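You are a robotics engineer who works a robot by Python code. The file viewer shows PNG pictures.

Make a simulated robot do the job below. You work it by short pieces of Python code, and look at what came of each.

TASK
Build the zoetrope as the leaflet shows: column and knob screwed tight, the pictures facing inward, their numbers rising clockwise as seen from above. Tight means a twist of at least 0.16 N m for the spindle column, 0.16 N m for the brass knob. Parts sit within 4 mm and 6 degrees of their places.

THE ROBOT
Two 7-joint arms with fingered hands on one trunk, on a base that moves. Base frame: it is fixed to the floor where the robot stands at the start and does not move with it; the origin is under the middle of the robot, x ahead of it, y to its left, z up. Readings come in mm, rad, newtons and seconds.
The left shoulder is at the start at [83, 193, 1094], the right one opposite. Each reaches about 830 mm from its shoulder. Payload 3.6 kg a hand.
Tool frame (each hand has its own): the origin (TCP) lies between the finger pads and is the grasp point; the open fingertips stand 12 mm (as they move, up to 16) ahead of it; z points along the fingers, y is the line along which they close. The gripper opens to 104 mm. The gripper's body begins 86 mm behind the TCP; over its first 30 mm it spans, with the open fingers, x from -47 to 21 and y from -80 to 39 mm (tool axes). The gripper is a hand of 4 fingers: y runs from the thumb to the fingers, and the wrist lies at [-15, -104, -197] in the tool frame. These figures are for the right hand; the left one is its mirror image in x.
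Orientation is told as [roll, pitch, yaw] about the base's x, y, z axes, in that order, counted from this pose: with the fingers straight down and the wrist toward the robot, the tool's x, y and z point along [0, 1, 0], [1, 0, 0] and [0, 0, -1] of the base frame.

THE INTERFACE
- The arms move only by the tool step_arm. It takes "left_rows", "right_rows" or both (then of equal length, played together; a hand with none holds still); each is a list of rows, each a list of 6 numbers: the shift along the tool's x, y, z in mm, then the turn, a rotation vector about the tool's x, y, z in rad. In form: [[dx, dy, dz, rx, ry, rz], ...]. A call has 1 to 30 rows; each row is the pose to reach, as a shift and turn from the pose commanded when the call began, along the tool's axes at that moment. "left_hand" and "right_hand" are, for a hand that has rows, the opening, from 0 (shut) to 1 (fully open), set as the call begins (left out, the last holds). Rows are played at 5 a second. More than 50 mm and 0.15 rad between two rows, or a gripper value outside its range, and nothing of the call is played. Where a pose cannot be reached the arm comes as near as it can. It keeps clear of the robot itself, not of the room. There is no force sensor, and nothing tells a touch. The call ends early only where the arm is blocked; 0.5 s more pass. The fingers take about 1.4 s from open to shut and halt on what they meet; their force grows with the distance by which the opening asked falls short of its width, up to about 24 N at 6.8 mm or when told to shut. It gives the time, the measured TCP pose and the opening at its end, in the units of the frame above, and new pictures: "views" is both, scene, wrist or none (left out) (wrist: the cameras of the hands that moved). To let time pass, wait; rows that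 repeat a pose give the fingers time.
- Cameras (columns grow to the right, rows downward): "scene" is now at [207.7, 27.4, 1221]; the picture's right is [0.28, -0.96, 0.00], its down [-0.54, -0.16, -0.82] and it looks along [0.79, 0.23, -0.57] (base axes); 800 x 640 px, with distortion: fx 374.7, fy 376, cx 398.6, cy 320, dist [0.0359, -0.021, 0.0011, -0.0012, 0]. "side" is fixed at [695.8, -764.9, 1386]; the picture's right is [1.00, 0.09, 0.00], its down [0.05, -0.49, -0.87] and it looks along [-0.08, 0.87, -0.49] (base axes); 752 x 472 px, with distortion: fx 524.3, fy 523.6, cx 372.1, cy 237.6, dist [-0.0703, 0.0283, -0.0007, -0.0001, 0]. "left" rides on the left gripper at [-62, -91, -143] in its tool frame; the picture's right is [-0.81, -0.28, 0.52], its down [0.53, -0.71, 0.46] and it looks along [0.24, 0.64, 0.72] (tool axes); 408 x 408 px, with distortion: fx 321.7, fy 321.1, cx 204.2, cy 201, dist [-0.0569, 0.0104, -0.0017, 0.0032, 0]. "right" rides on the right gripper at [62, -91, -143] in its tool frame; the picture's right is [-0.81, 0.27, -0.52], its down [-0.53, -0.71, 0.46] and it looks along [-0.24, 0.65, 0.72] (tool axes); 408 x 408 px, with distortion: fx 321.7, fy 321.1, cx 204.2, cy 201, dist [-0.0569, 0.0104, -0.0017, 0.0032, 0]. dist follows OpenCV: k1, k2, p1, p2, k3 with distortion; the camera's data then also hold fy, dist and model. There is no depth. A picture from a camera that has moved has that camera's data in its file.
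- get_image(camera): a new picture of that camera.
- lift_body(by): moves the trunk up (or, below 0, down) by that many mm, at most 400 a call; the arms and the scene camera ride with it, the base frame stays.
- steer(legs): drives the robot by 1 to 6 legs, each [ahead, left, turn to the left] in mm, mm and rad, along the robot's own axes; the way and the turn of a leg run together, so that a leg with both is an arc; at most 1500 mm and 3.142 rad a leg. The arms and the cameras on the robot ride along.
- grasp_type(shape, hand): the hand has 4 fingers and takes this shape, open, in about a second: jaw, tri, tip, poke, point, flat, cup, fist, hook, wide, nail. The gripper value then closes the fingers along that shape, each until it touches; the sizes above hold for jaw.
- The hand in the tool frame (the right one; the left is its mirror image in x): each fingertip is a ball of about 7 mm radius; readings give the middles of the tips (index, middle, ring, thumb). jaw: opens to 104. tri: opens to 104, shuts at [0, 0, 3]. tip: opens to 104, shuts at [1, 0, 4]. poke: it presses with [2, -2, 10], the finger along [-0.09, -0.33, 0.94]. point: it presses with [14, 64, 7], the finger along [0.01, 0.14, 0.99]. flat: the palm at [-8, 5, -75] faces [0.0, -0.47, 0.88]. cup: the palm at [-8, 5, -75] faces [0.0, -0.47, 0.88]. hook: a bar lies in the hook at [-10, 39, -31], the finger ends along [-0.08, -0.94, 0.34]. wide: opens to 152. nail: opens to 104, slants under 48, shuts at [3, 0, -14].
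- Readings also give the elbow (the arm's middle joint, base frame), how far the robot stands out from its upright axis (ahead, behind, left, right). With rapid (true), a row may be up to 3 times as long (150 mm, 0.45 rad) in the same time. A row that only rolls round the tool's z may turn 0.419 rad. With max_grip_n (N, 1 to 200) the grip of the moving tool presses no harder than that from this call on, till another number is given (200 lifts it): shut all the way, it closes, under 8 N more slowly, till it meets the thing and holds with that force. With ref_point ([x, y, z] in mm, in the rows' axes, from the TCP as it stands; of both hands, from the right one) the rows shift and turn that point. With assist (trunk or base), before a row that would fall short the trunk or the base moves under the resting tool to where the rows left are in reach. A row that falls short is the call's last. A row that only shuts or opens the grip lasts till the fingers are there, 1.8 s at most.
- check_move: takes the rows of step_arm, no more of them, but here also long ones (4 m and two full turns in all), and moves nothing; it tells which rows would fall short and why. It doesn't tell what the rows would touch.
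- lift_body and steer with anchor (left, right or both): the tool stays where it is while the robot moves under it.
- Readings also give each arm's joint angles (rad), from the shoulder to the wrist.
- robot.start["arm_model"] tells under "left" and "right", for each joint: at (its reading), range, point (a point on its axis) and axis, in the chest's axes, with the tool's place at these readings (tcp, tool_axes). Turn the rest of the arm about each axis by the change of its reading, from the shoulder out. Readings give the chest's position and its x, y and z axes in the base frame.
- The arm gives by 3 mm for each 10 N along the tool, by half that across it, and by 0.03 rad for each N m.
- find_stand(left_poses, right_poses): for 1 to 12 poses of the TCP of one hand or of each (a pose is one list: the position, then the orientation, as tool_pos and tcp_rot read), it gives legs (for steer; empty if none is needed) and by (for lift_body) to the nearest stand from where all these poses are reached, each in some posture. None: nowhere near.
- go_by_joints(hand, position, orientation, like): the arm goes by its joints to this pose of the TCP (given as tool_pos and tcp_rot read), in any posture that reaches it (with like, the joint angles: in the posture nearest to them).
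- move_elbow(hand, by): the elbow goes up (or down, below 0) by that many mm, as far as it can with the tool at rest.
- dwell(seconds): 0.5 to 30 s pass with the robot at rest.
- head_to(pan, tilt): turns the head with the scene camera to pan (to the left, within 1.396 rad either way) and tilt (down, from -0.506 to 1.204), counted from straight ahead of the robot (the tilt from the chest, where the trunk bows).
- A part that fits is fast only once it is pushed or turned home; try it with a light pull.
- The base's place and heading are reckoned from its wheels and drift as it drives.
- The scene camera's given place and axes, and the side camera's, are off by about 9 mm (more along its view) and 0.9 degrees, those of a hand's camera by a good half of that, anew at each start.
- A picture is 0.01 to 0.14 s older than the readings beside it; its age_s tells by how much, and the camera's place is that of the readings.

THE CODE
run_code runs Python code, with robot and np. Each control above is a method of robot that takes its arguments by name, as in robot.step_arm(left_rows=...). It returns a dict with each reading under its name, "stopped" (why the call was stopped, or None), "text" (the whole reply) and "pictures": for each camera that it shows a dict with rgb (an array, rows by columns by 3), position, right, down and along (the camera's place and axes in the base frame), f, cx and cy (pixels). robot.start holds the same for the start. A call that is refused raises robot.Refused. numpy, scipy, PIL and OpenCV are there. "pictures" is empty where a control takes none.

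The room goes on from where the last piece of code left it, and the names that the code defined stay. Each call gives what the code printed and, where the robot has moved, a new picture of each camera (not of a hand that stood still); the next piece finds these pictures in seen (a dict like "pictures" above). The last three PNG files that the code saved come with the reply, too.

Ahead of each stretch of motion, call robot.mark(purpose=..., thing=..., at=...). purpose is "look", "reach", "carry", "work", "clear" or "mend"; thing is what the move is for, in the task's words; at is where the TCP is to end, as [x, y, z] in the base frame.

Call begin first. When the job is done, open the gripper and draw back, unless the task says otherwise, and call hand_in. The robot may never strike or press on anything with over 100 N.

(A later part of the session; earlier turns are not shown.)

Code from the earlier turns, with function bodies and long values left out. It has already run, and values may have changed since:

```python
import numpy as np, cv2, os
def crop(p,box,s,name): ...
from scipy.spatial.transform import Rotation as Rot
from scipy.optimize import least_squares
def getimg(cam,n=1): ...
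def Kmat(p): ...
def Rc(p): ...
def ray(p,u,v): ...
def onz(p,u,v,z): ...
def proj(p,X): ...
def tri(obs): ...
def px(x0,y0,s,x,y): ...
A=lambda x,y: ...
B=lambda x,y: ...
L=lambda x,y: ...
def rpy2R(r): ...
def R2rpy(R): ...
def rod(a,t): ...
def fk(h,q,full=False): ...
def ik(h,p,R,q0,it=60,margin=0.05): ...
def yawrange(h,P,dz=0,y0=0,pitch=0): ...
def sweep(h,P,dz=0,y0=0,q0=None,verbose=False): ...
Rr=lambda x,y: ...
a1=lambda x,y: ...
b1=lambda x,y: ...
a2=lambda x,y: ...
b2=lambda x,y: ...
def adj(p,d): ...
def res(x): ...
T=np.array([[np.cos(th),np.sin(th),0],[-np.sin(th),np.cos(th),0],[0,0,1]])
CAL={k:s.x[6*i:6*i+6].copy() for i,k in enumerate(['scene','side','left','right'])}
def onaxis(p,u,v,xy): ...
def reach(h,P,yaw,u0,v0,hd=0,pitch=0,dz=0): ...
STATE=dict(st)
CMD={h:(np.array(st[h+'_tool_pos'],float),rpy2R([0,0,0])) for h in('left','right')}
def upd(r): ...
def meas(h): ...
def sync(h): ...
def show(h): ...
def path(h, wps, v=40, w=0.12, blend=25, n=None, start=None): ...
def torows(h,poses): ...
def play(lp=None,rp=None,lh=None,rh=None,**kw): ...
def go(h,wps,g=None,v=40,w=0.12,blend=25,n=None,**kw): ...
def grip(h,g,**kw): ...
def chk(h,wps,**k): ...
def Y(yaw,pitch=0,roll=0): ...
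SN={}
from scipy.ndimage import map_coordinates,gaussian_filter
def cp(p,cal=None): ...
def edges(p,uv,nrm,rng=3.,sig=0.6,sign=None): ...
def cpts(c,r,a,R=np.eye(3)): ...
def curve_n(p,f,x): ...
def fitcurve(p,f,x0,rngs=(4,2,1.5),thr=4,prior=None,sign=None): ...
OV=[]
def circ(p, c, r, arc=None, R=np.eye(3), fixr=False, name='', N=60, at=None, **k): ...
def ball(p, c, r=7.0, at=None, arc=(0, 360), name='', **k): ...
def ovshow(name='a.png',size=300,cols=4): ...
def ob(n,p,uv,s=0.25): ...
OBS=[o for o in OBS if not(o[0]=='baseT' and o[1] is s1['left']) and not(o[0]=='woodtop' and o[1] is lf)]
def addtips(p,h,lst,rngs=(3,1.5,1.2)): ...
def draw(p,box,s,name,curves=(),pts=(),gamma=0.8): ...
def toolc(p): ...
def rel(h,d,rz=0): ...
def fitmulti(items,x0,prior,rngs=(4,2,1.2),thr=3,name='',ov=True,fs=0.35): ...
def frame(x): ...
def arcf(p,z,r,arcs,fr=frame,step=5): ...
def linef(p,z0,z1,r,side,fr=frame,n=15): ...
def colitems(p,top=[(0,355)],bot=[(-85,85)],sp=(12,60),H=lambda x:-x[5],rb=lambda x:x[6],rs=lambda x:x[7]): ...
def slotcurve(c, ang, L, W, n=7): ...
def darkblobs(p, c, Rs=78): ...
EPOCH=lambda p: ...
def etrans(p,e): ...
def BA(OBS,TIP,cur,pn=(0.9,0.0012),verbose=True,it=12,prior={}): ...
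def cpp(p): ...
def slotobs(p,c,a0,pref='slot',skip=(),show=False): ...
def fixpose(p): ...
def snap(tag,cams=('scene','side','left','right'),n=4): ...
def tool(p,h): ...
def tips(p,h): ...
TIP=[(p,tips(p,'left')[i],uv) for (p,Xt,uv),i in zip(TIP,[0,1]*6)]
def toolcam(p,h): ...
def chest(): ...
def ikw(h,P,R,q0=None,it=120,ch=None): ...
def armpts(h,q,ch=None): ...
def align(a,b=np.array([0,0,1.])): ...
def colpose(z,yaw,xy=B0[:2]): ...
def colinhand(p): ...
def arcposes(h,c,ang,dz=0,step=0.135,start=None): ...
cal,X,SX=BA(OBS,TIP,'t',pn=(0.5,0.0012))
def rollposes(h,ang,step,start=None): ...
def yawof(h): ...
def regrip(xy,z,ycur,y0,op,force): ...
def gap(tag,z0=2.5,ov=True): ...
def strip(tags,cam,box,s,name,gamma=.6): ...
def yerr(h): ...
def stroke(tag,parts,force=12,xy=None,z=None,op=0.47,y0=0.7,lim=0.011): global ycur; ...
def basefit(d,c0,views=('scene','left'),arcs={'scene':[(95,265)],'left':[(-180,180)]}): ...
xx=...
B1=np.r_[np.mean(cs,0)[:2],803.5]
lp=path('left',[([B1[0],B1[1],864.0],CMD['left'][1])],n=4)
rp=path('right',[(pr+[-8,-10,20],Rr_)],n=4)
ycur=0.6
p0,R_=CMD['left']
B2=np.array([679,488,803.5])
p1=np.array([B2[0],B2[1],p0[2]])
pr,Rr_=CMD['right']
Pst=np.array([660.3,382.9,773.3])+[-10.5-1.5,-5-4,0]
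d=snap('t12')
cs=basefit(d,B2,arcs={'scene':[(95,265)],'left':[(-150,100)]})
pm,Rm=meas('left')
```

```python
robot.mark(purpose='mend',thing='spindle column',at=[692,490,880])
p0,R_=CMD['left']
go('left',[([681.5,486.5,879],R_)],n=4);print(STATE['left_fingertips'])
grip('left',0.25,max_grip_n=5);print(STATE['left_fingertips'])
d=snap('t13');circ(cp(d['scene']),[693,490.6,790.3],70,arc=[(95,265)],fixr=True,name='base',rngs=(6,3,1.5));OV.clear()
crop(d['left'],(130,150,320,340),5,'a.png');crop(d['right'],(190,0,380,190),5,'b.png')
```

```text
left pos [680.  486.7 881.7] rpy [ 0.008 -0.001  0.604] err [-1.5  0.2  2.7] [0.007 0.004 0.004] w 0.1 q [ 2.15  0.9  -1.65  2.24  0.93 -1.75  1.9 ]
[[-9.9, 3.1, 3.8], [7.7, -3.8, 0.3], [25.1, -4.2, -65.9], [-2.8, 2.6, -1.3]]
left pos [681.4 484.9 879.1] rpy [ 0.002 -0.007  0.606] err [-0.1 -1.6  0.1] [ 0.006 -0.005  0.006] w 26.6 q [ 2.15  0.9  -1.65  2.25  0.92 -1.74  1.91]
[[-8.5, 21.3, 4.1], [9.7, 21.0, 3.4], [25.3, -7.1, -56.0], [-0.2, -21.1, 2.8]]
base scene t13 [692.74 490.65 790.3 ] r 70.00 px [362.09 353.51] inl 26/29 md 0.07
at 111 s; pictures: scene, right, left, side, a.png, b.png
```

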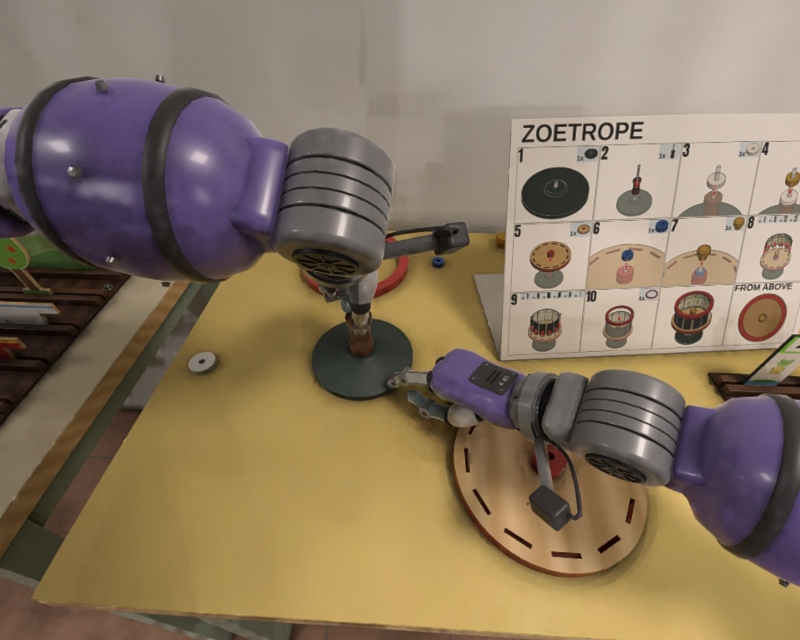

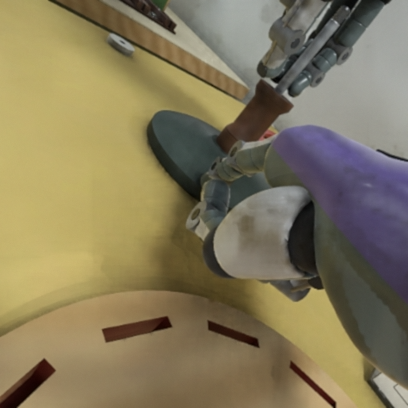

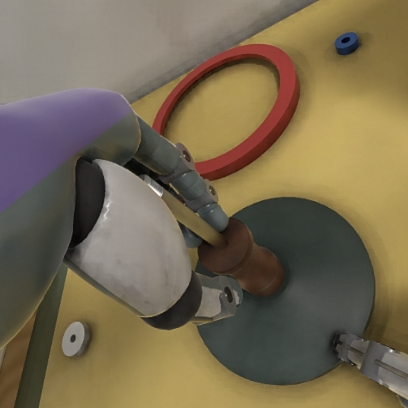

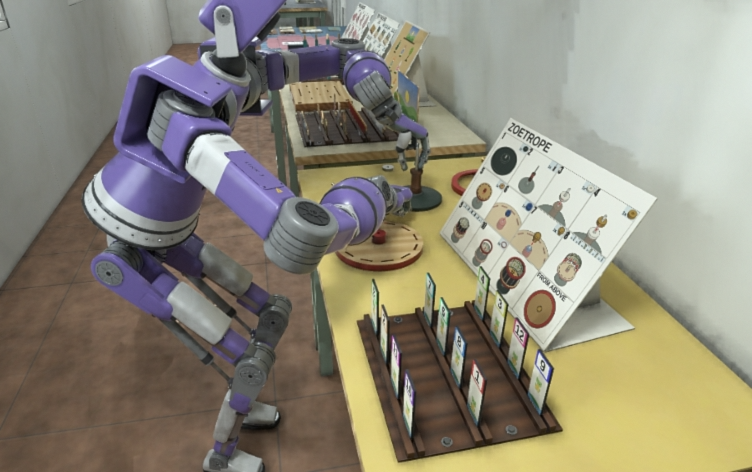

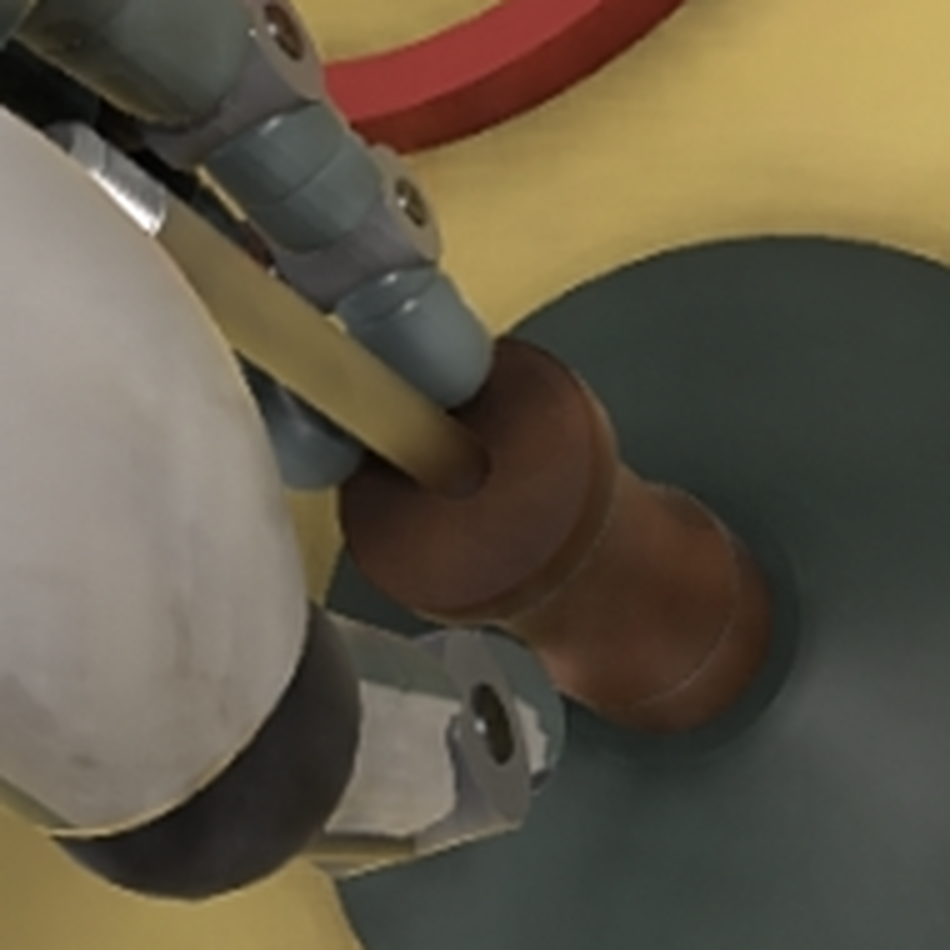

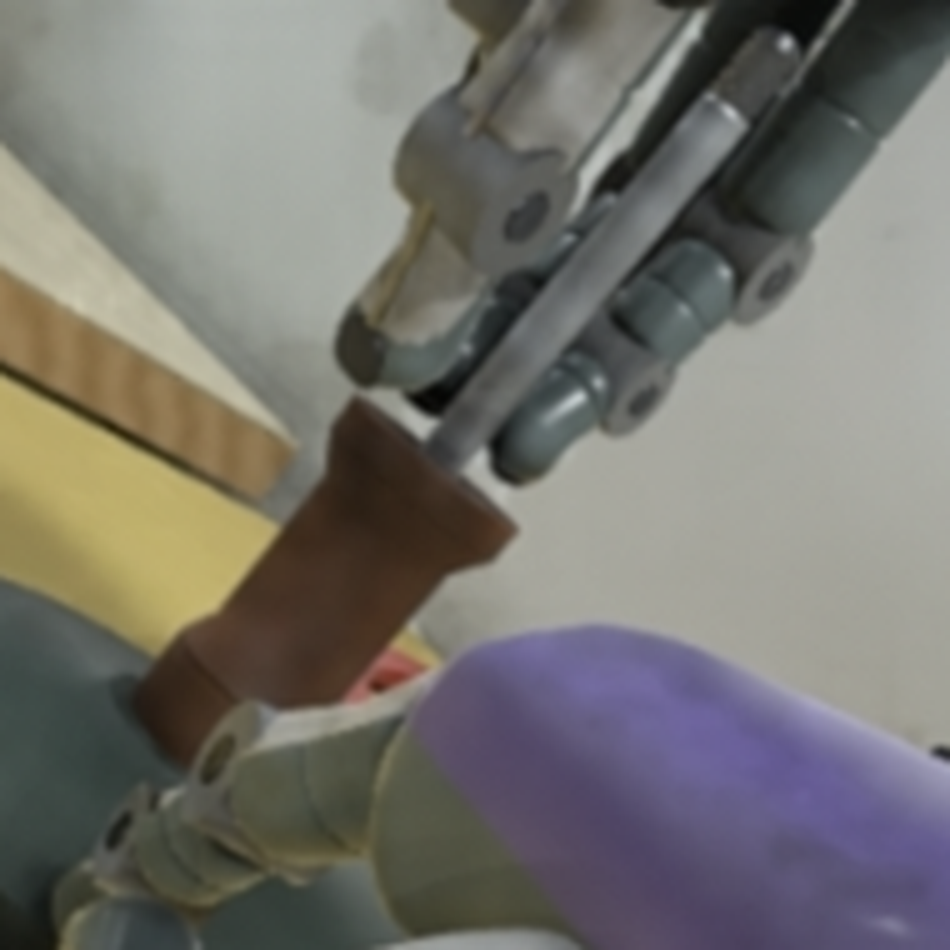

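```python
B2=np.array([692.9,490.6,803.5])
xx=fitmulti(colitems(toolcam(d['left'],'left'),[(-180,120)],[(-40,85)],None,-60,16.7,4),[-2,-12,-15,0,0],[3,3,2,.005,.005],name='inhand',ov=False)
pm,Rm=meas('left');print(pm+Rm@[xx[0],-xx[1],-xx[2]])
pr,Rr_=CMD['right'];Pst=np.array([660.3,382.9,773.3])+[3.4-1,-2.4-2,0]
p0,R_=CMD['left']
rp=path('right',[(pr+[0,0,12],Rr_),(Pst+[0,0,12],Rr_),(Pst,Rr_)],blend=4,n=7)
lp=path('left',[([B2[0],B2[1],879],R_),([B2[0],B2[1],862.5],R_)],blend=4,n=7)
play(lp=lp,rp=rp,lh=0.5);print(STATE['right_fingertips'])
robot.mark(purpose='work',thing='spindle column',at=[693,490.6,862.5])
d=snap('t14');colinhand(d['left']);cs=basefit(d,B2,arcs={'scene':[(95,265)],'left':[(-150,100)]});OV.clear()
```

```text
inhand [ -3.133 -14.195 -17.129   0.002  -0.013] +- [0.191 0.326 0.543 0.004 0.004] inl 63/87 md 0.25
[694.931 490.507 862.064]
left pos [693.3 489.8 863.3] rpy [ 0.002 -0.007  0.606] err [ 0.4 -0.8  0.8] [ 0.006 -0.005  0.006] w 51.6 q [ 2.14  0.9  -1.69  2.2   0.88 -1.69  1.9 ]
right pos [664.9 379.3 778.4] rpy [ 0.002 -0.365  1.2  ] err [2.2 0.8 5.1] [ 0.015 -0.004  0.001] w 0.1 q [ 1.77  0.6  -1.67  1.91 -2.34  0.4  -2.72]
[[13.8, 64.4, -1.0], [-9.5, -7.1, -56.5], [-24.9, -9.1, -62.6], [16.6, 31.1, -26.8]]
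inhand [-1.377  1.75   1.92   0.022 -0.044] +- [0.367 0.635 1.221 0.005 0.006] inl 51/93 md 0.26
base scene t14 [692.65 490.62 790.3 ] r 70.00 px [361.62 352.27] inl 25/29 md 0.09
base left t14 [693.88 489.97 790.3 ] r 70.00 px [263.77 290.56] inl 23/42 md 0.45
at 113 s; pictures: scene, right, left, side
```

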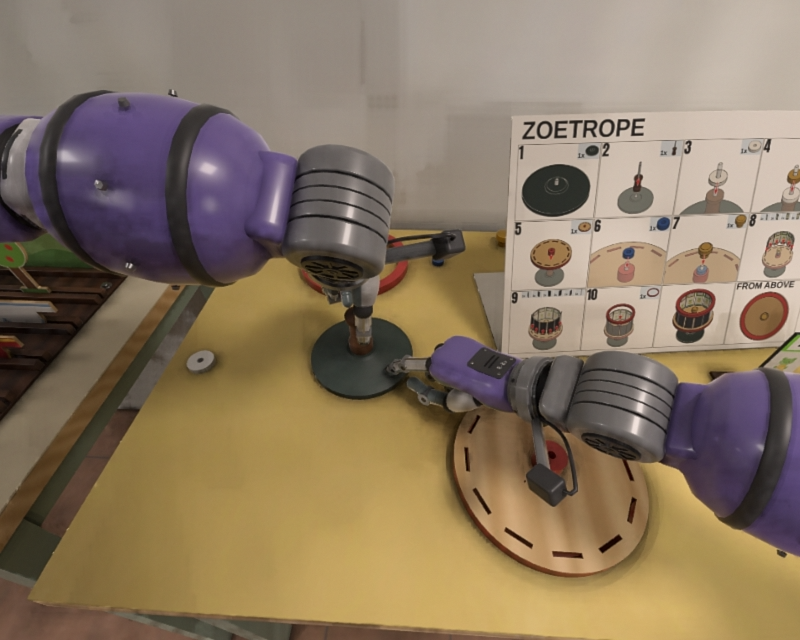

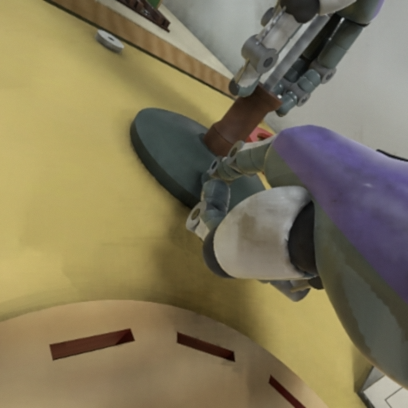

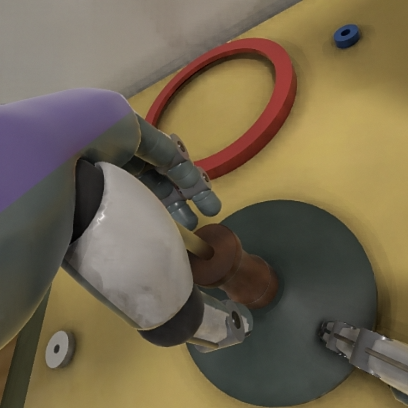

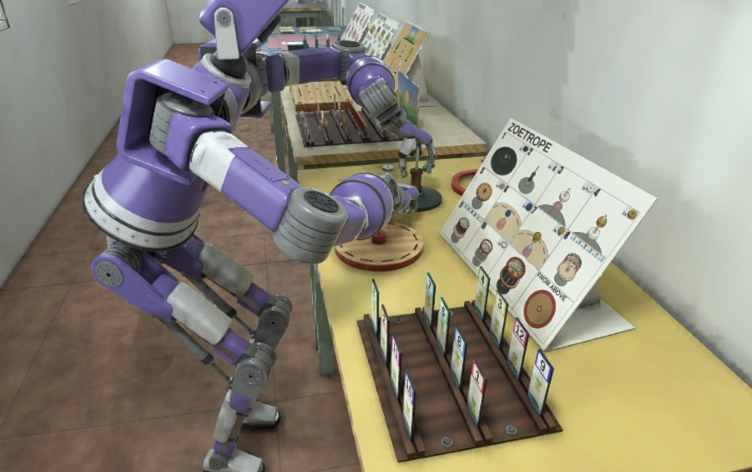

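```python
grip('left',0,max_grip_n=20);print(STATE['left_fingertips']);tags=['t15a'];snap('t15a');ycur=0.6
for i in range(4):
    play(lp=rollposes('left',-0.15,0.16));ycur-=0.15;tags.append('t15%d'%i);d=snap(tags[-1]);f=STATE['left_fingertips'];print('  ',f,round(yerr('left'),4))
    c=circ(cp(d['scene']),[693,490.6,790.3],70,arc=[(95,265)],fixr=True,name='base',rngs=(4,2,1.5))[0]
    if f[3][0]<-4.0 or np.hypot(*(c[:2]-[692.7,490.6]))>1.5: break
OV.clear();strip(tags,'right',(190,70,300,170),3.2,'a.png');strip(tags,'left',(170,190,300,320),2.7,'b.png')
```

```text
left pos [692.3 488.5 862.8] rpy [ 0.002 -0.007  0.606] err [-0.6 -2.1  0.3] [ 0.006 -0.005  0.006] w 26.7 q [ 2.14  0.9  -1.69  2.2   0.88 -1.69  1.9 ]
[[-8.0, 20.1, 3.2], [9.5, 20.5, 3.2], [25.0, -6.6, -58.6], [0.4, -21.2, 2.9]]
left pos [692.8 490.8 864.3] rpy [ 0.005 -0.005  0.458] err [-0.1  0.2  1.8] [ 0.007 -0.002  0.008] w 24.5 q [ 2.14  0.95 -1.69  2.23  0.86 -1.59  1.75]
   [[-10.0, 20.6, 3.8], [9.8, 19.4, 2.4], [25.1, -6.0, -63.8], [-2.3, -21.3, 3.1]] 0.008
base scene t150 [692.86 490.58 790.3 ] r 70.00 px [361.97 352.17] inl 25/29 md 0.10
left pos [693.2 490.6 864.3] rpy [ 0.007 -0.006  0.312] err [0.3 0.  1.8] [ 0.009 -0.004  0.012] w 24.0 q [ 2.14  1.   -1.69  2.25  0.84 -1.49  1.6 ]
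   [[-10.0, 20.6, 3.8], [9.9, 18.0, 4.4], [25.4, -4.2, -66.2], [-4.3, -21.3, 3.1]] 0.012
base scene t151 [692.84 490.49 790.3 ] r 70.00 px [361.93 352.21] inl 27/29 md 0.09
at 116 s; pictures: scene, right, left, side, a.png, b.png
```

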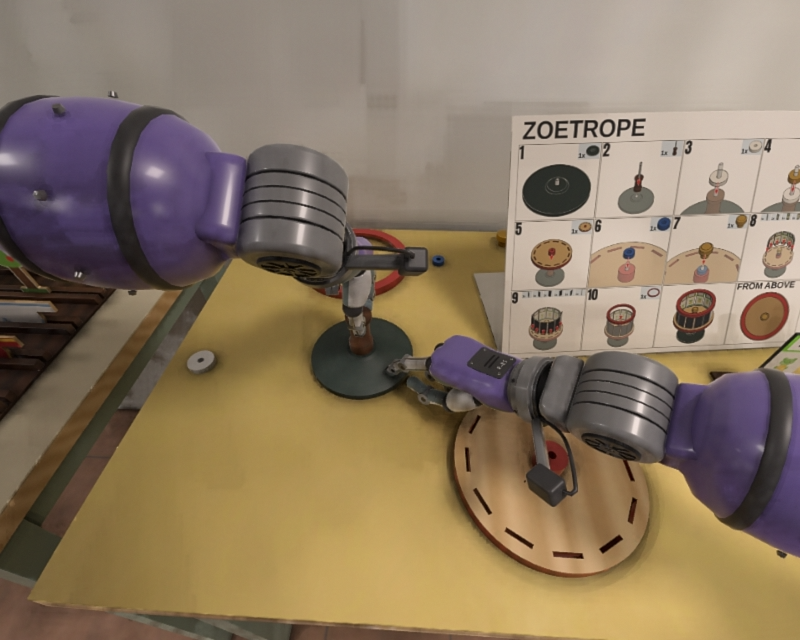

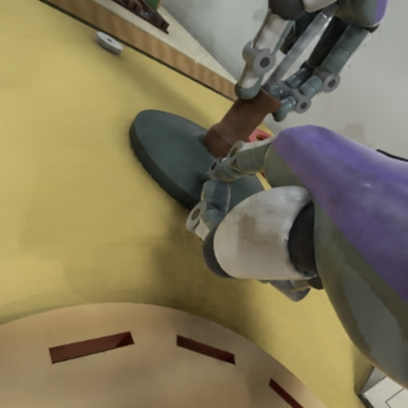

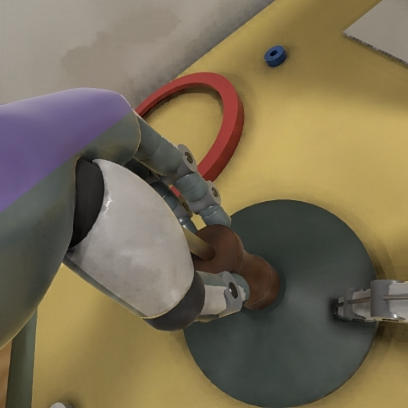

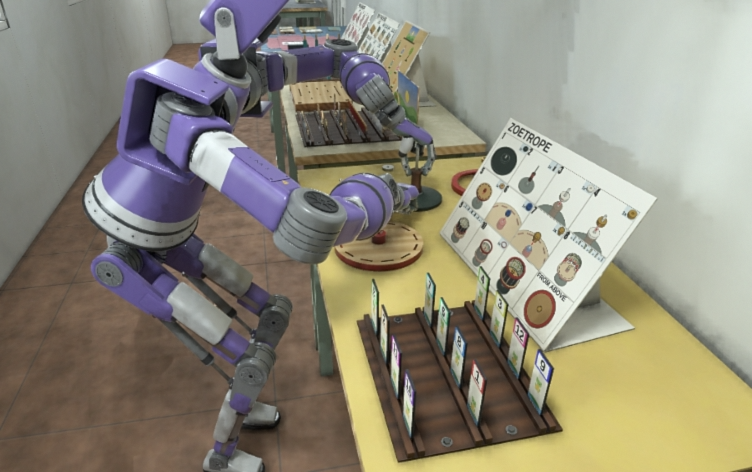

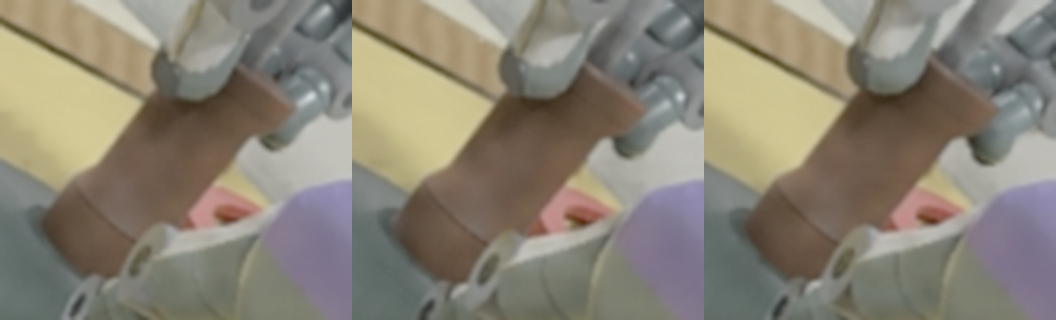

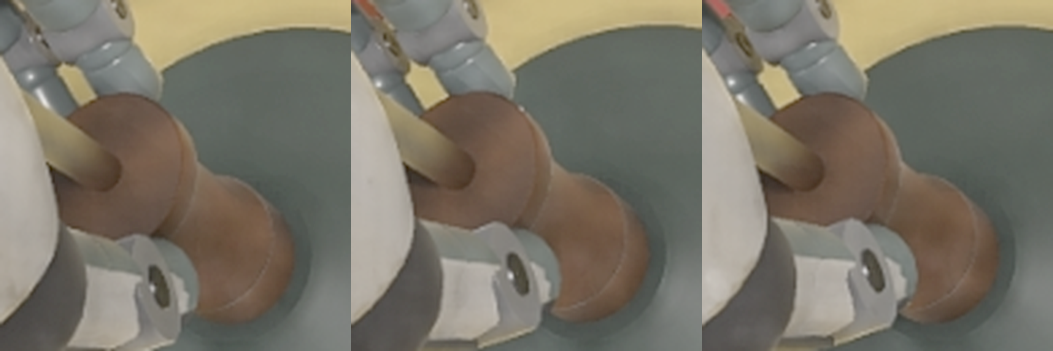

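```python
for i in range(2,4):
    play(lp=rollposes('left',-0.12,0.16));ycur-=0.12;tags.append('t15%d'%i);d=snap(tags[-1],n=8);f=STATE['left_fingertips'];print('  ',f,round(yerr('left'),4))
    c=circ(cp(d['scene']),[693,490.6,790.3],70,arc=[(95,265)],fixr=True,name='base',rngs=(4,2,1.5))[0]
    if f[3][0]<-6.0 or np.hypot(*(c[:2]-[692.7,490.6]))>1.5: break
robot.mark(purpose='clear',thing='spindle column',at=[693,490.6,862.5])
grip('left',0.5);print(STATE['left_fingertips'],yerr('left'));d=snap('t16',n=8);OV.clear()
def handmask(h):
    m=np.ones((408,408),np.uint8);poly=np.array([[0,80],[110,75],[150,110],[200,140],[235,200],[250,230],[295,270],[295,315],[265,350],[190,375],[130,345],[55,280],[0,360]])
    if h=='right': poly[:,0]=407-poly[:,0]
    cv2.fillPoly(m,[poly.astype(np.int32)],0);return m
def relpose(pa,pb,mask,z=788.,h='left'):
    # small motion of the hand between two pictures, from the edges on the table
    q=cp(pa);Ia=gaussian_filter(pa['rgb'].astype(float),(1,1,0));Ib=gaussian_filter(pb['rgb'].astype(float),(1,1,0))
    nm=lambda I:np.log(I+8)-gaussian_filter(np.log(I+8),(5,5,0));Ia=nm(Ia);Ib=nm(Ib)
    g=np.sqrt(sum(np.gradient(Ia[...,c],axis=a)**2 for c in range(3) for a in(0,1)));ys,xs=np.nonzero((g>0.05)&(mask>0));k=(xs>4)&(xs<403)&(ys>4)&(ys<403);ys,xs=ys[k],xs[k]
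    n=cv2.undistortPoints(np.c_[xs,ys].astype(float)[:,None],Kmat(q),np.array(q['dist']))[:,0];D=np.c_[n,np.ones(len(n))]@Rc(q);t=(z-q['position'][2])/D[:,2];Xs=q['position']+D*t[:,None]
    k=(t>0)&(t<700)&((Xs@T[0])<1110);Xs=Xs[k];uv0=proj(q,Xs);P_=tool(pa,h)[0]
    sm=lambda I,uv:np.stack([map_coordinates(I[...,c],[uv[:,1],uv[:,0]],order=1,mode='nearest') for c in range(3)],1);A_=sm(Ia,uv0)
    def rs(x):
        Xm=Rot.from_rotvec(x[3:]*1e-3).inv().apply(Xs-P_-x[:3])+P_;return (sm(Ib,proj(q,Xm))-A_).ravel()
    s=least_squares(rs,np.zeros(6)+1e-2,loss='cauchy',f_scale=0.03,diff_step=None,x_scale=1.,jac=lambda x:np.stack([(rs(x+np.eye(6)[j]*.1)-rs(x-np.eye(6)[j]*.1))/.2 for j in range(6)],1))
    print('shift mm',s.x[:3].round(2),'turn mrad',s.x[3:].round(2),len(Xs),np.median(np.abs(s.fun)).round(4));return s.x
m=handmask('left');m[265:,320:]=0
relpose(SN[tags[-1]]['left'],d['left'],m);strip([tags[-1],'t16'],'left',(0,0,408,408),1.6,'b.png',.8);strip(tags[2:],'right',(190,70,300,170),3.2,'a.png')
```

```text
left pos [692.8 489.4 863.8] rpy [ 0.005 -0.003  0.19 ] err [-0.1 -1.2  1.3] [ 0.005 -0.002  0.01 ] w 24.1 q [ 2.16  1.05 -1.71  2.25  0.84 -1.38  1.49]
   [[-10.8, 19.2, 4.5], [9.4, 19.9, 3.6], [25.4, -4.2, -66.2], [-4.0, -20.0, 3.0]] 0.01
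base scene t152 [692.8 490.7 790.3] r 70.00 px [361.76 352.43] inl 26/29 md 0.09
left pos [693.  489.2 863.8] rpy [ 0.006 -0.005  0.073] err [ 0.1 -1.4  1.3] [ 0.006 -0.005  0.013] w 24.2 q [ 2.16  1.09 -1.71  2.25  0.86 -1.29  1.35]
   [[-10.8, 19.2, 4.5], [9.4, 19.9, 3.6], [25.4, -4.2, -66.2], [-4.4, -21.0, 3.3]] 0.013
base scene t153 [692.73 490.64 790.3 ] r 70.00 px [361.85 352.39] inl 25/29 md 0.10
left pos [692.6 489.2 864. ] rpy [ 0.007 -0.002  0.064] err [-0.3 -1.4  1.5] [ 0.007 -0.002  0.004] w 51.5 q [ 2.16  1.09 -1.71  2.25  0.86 -1.28  1.35]
[[-9.5, 32.8, 4.1], [8.7, 32.6, 3.7], [25.3, -7.0, -55.2], [0.8, -33.7, 2.6]] 0.004006982333330458
shift mm [-0.19  0.08  0.31] turn mrad [-1.74  1.08 -7.12] 6046 0.0112
at 119 s; pictures: scene, right, left, side, b.png, a.png
```

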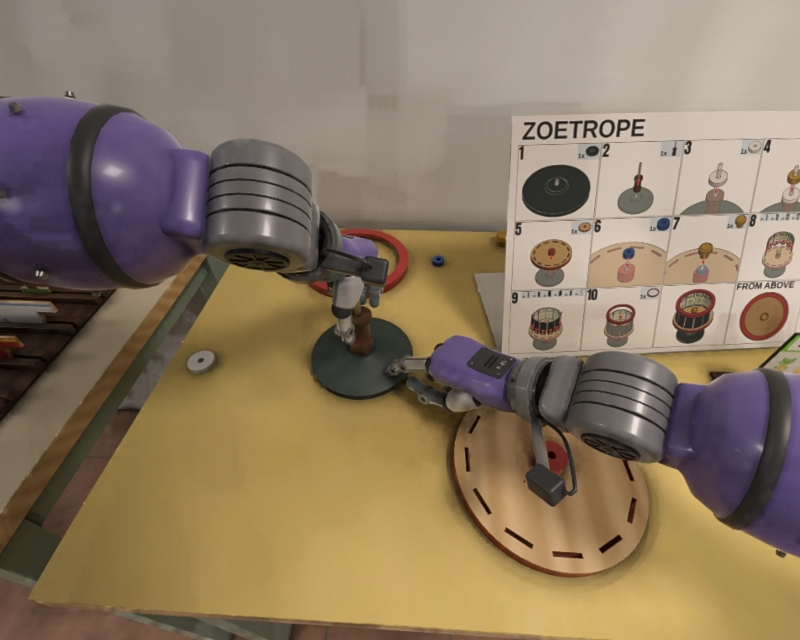

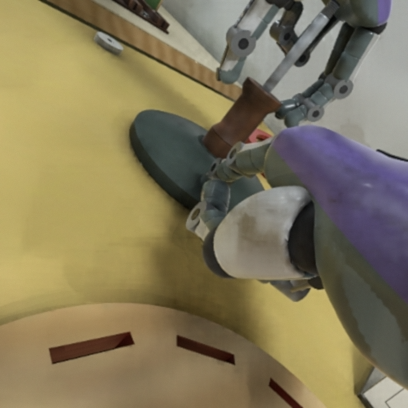

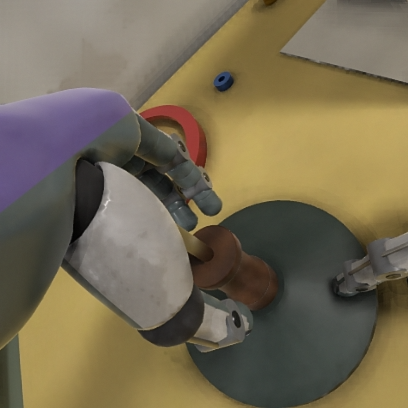

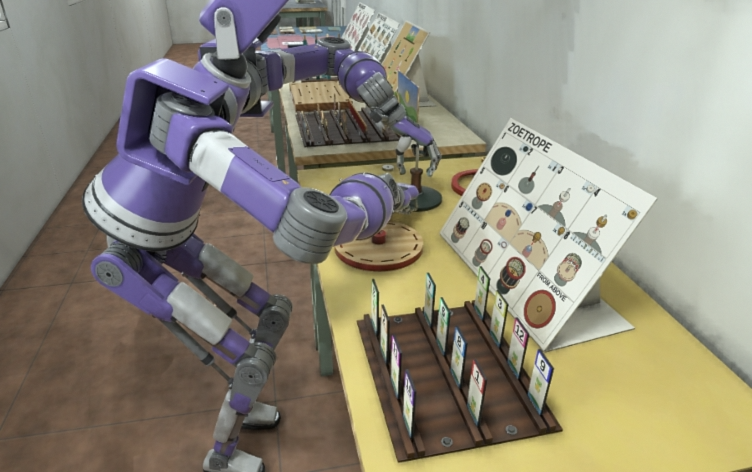

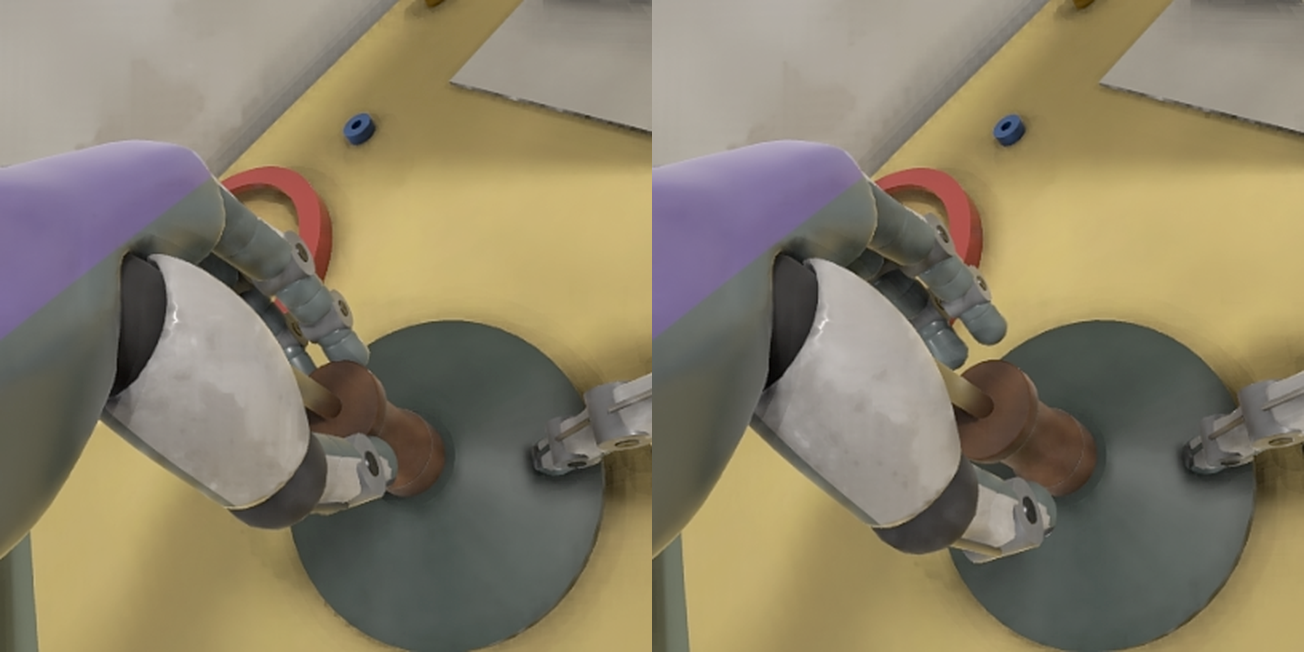

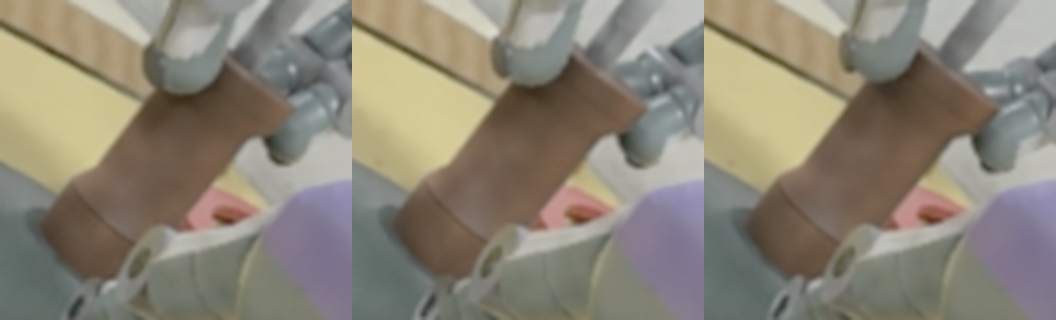

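```python
robot.mark(purpose='reach',thing='white washer',at=[607.6,692.4,785])
p0,R_=CMD['left'];W0=X['white'].copy()
go('left',[(p0+[0,0,105],R_),([W0[0],W0[1]-30,930],Y(0.1)),([W0[0],W0[1],850],Y(0.1))],blend=35)
r=upd(robot.grasp_type(shape='nail',hand='left'));print(STATE['left_fingertips'],STATE['left_width'],STATE['left_elbow'])
go('left',[([W0[0],W0[1],815],Y(0.1))],g=0.43,n=5,max_grip_n=5);print(STATE['left_fingertips'])
d=snap('t17');crop(d['left'],(100,130,340,370),4,'a.png');crop(d['scene'],(120,240,300,420),5,'b.png');crop(d['right'],(40,0,200,120),6,'c.png')
```

```text
left pos [606.5 694.  853.7] rpy [0.003 0.    0.102] err [-1.8  1.1  3.7] [0.003 0.    0.002] w 51.4 q [ 2.21  1.81 -1.78  2.24  1.06 -0.93  0.69]
[[-0.4, 58.1, 1.9], [8.6, -3.7, -45.4], [25.3, -7.0, -55.2], [-0.4, -59.1, 2.4]] 96.7 [231.4, 791.6, 1085.2]
left pos [607.6 692.5 815.8] rpy [0.003 0.002 0.102] err [-0.7 -0.4  0.8] [0.003 0.002 0.002] w 48.1 q [ 2.14  1.77 -1.86  2.22  0.94 -0.82  0.78]
[[-0.4, 28.3, -14.4], [7.1, -4.4, -48.5], [24.0, -7.0, -55.7], [-1.3, -30.9, -11.3]]
at 124 s; pictures: scene, left, side, a.png, b.png, c.png
```

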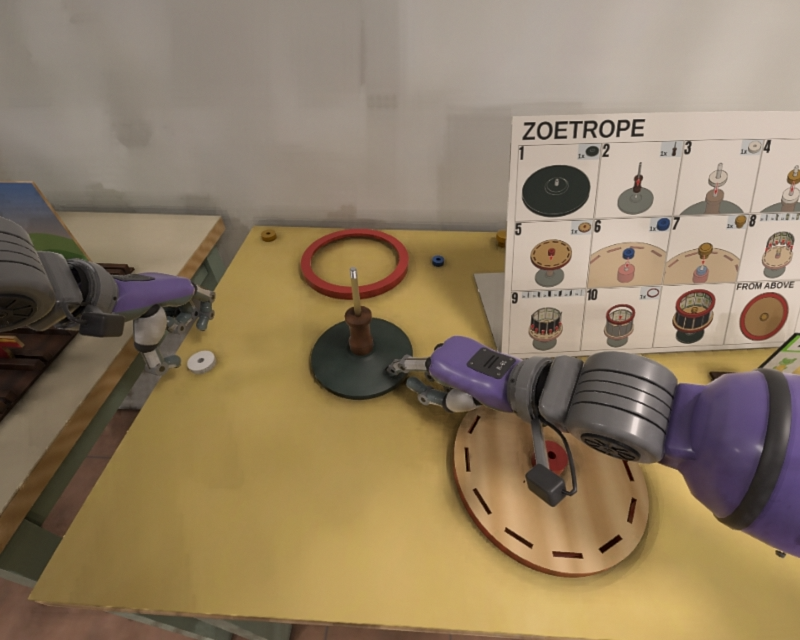

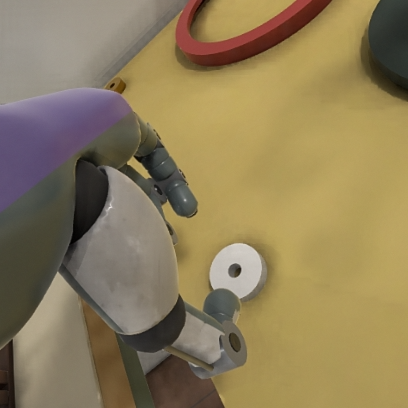

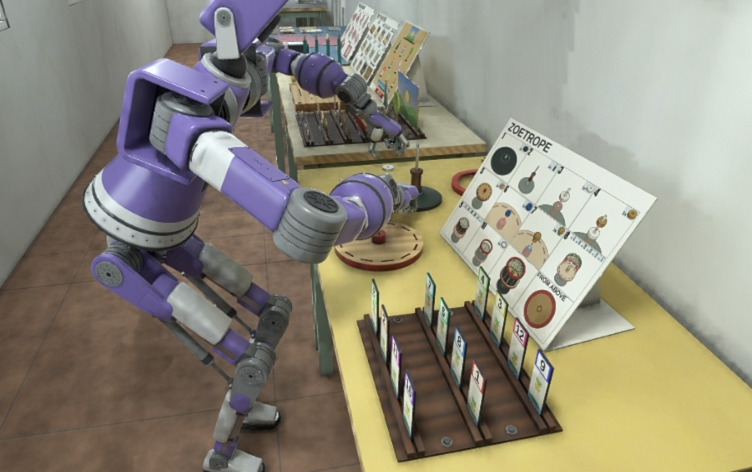

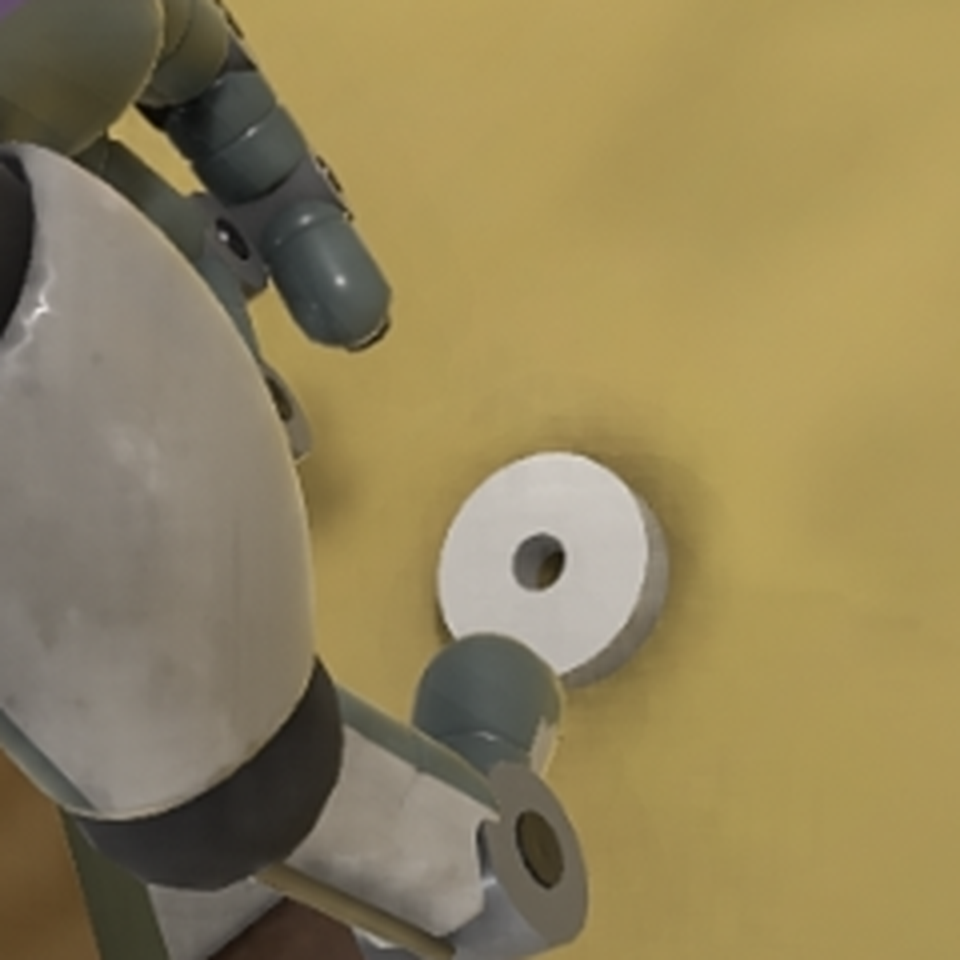

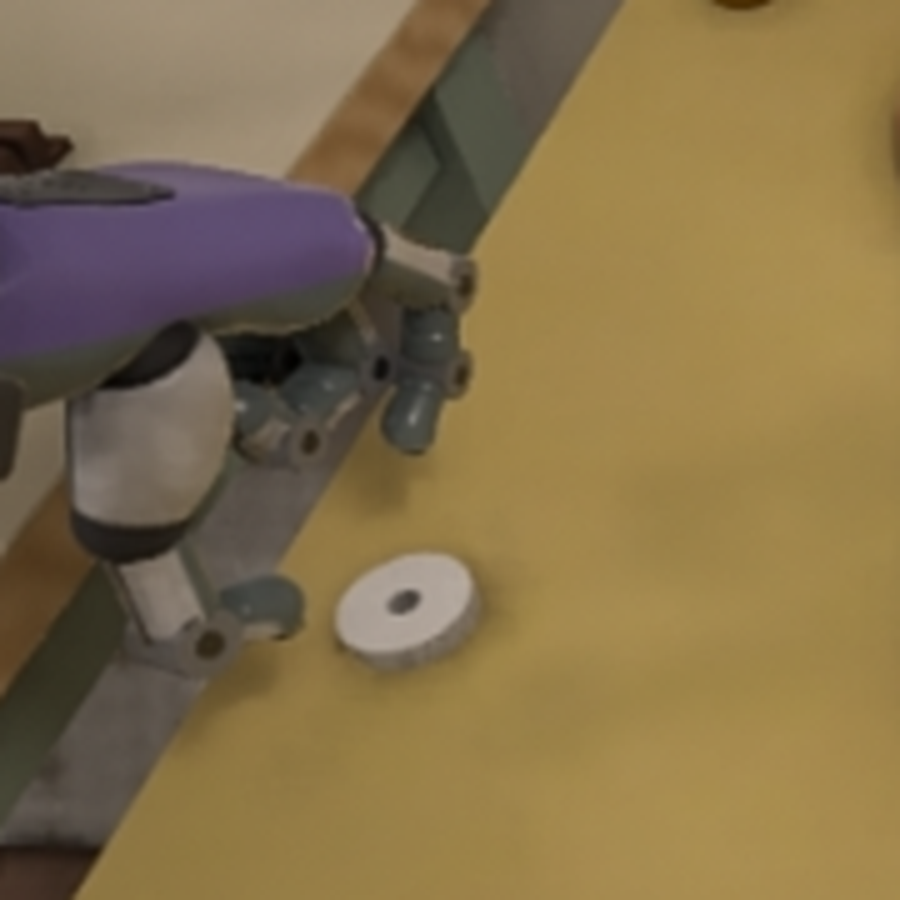

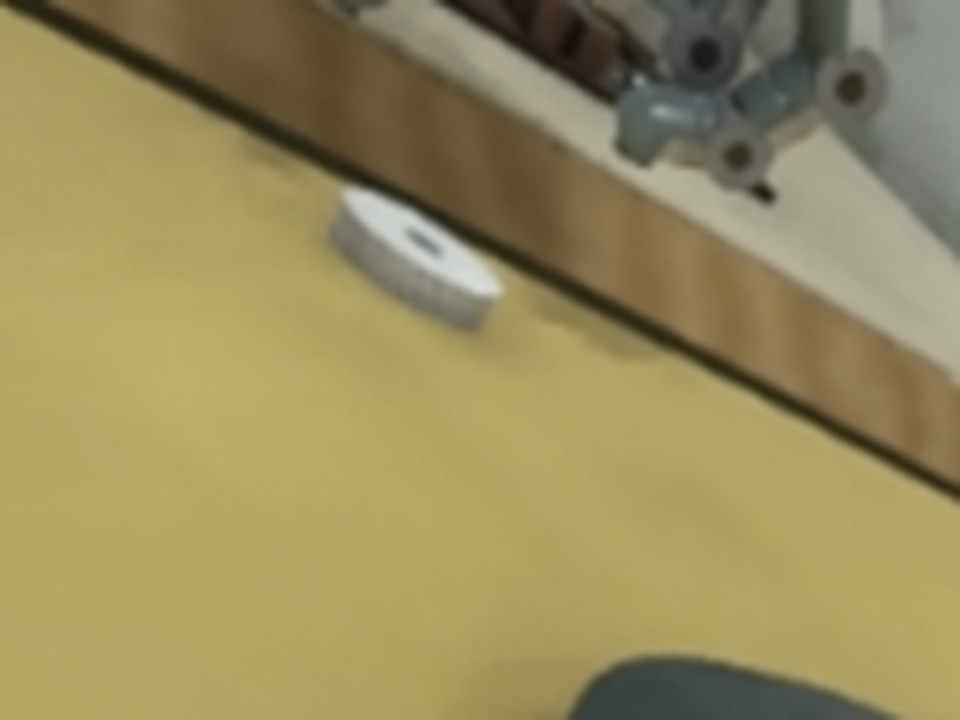

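```python
t17=SN['t17'];l=cp(t17['left'])
C,r_,uv=circ(l,X['white'],17,arc=[(-20,250)],name='white',rngs=(3,2,1.2));ob('white',t17['left'],uv)
circ(l,C,4.4,name='hole',rngs=(1.5,1.2))
def thick(q,C,r,h0,arc=[(-10,75)],name='thick'):
    return fitmulti([arcf(q,lambda x:-x[0],r,arc,lambda x:(C,np.eye(3)))],[h0],[3],name=name,rngs=(2,1.5))[0]
thick(l,C,r_,8)
ob('white',t17['scene'],circ(cp(t17['scene']),X['white'],17,name='white',rngs=(3,2,1.2))[2])
cal,X,SX=BA(OBS,TIP,'t',pn=(0.7,0.0015));CAL.update(cal);print(X['white'],SX['white'],BA.pp[('t17','left')])
pm,Rm=meas('left');l=cp(t17['left']);C=circ(l,X['white'],17,arc=[(-20,250)],name='white',rngs=(3,2,1.2))[0];print(Rm.T@(C-pm))
sq=cp(t17['scene']);dq=cp(t17['side'])
xs=fitmulti(colitems(sq,[(100,260)],[(-60,60)],(8,58),-60,16.7,4)+colitems(dq,[(100,260)],None,(8,58),-60,16.7,4),[692.8,490.6,863,0,0],[3,3,3,.003,.003],name='col')
print(onaxis(sq,352.6,270.8,xs))
ovshow('a.png');crop(sq,(335,260,385,360),9,'b.png')
```

```text
white left t17 [608.54 692.19 787.46] r 17.02 px [234.14 270.  ] inl 46/46 md 0.09
hole left t17 [608.51 692.2  787.46] r 4.27 px [234.14 270.05] inl 60/60 md 0.01
thick [7.731] +- [0.281] inl 17/18 md 0.17
white scene t17 [608.   692.59 787.46] r 17.02 px [200.39 359.89] inl 60/60 md 0.09
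rms 0.38 epochs {'s': array([-0.606,  0.166,  0.   ])} worst [('c5R', ('s0', 'scene'), array([-0.7, -0.8])), ('c4R', ('s0', 'scene'), array([-0.1, -1. ])), ('c11L', ('s0', 'side'), array([ 0.6, -0.7])), ('c7R', ('s0', 'scene'), array([-0.1, -0.8]))]
scene [-2.4  2.9 12.9] [8.1 2.3 6.9] +- [0.9 1.  0.6] [1.9 1.6 1.3]
side [ 0.7  3.8 11.2] [-5.6  1.4 -1.6] +- [2.6 2.2 3.2] [1.7 2.1 3.1]
left [-3.3  4.7 10.5] [ 0.1 -5.3 -4.5] +- [0.5 0.5 0.5] [1.8 1.8 1.5]
right [ 2.4 -3.5 -4.9] [2.2 2.1 2.8] +- [0.8 0.8 0.8] [2.4 2.4 2.4]
[608.258 692.555 787.515] [0.521 0.735 0.843] [-0.179  0.276 -0.044 -0.    -0.     0.   ]
white left t17 [608.51 692.23 787.52] r 17.01 px [234.14 269.98] inl 46/46 md 0.08
[-0.444  0.938 28.282]
col [692.95  490.27  863.818  -0.04    0.064] +- [0.335 0.249 0.484 0.006 0.009] inl 122/151 md 0.22
[692.76  490.609 931.793]
at 124 s; pictures: a.png, b.png
```

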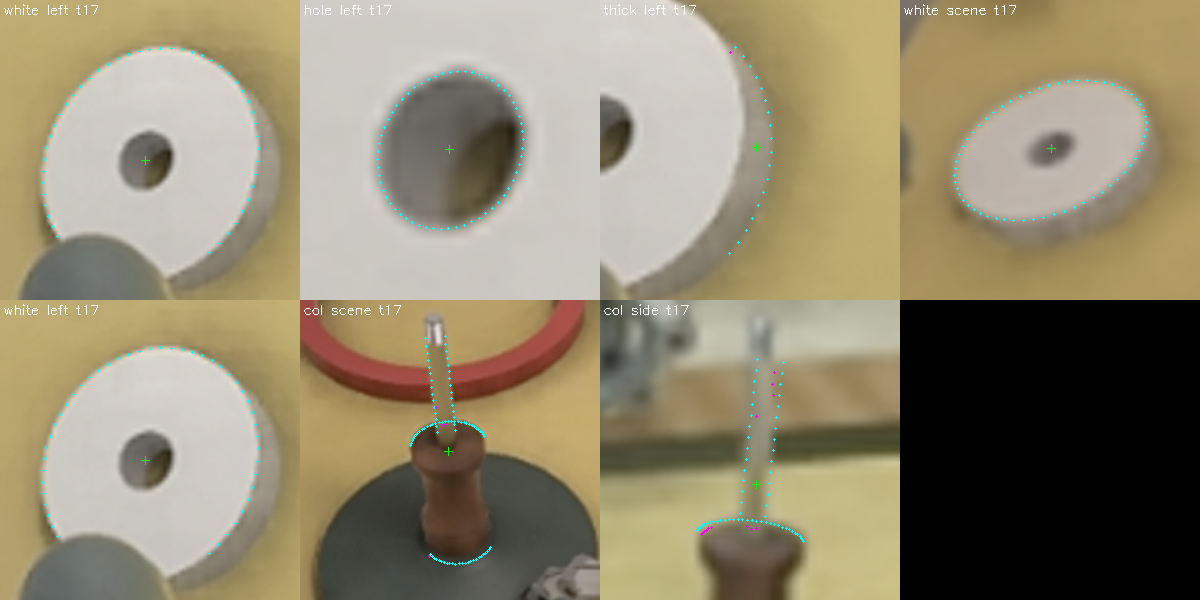

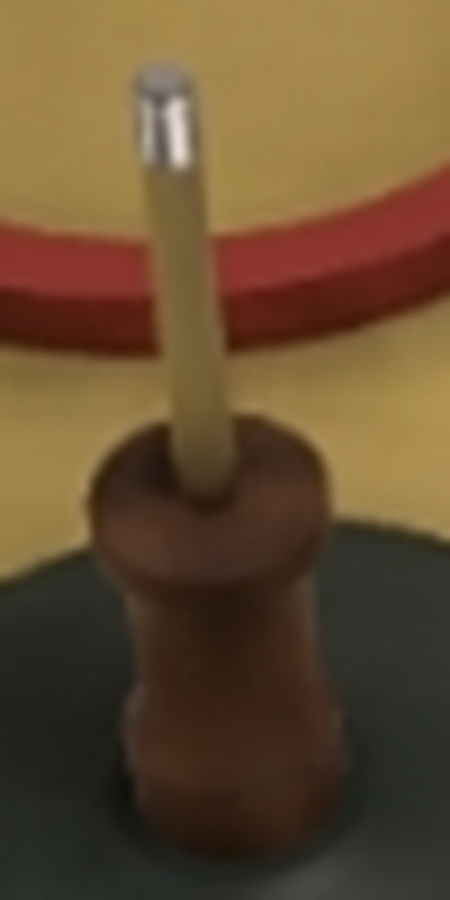

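```python
tgt=rel('left',[0.7,1.9,41.5])
go('left',[rel('left',[0.7,1.9,20]),tgt],v=14,blend=5);print(STATE['left_fingertips'])
d=snap('t18');crop(d['left'],(100,130,340,370),4,'a.png');crop(d['right'],(40,0,200,120),6,'c.png')
```

```text
left pos [608.8 693.7 775.1] rpy [0.003 0.    0.102] err [-1.3 -0.1  1.6] [0.003 0.    0.002] w 44.6 q [ 2.08  1.72 -1.95  2.16  0.78 -0.71  0.9 ]
[[-1.8, 29.7, -12.2], [9.1, -4.6, -46.7], [24.8, -6.7, -55.3], [-2.3, -31.1, -14.5]]
at 125 s; pictures: scene, left, side, a.png, c.png
```

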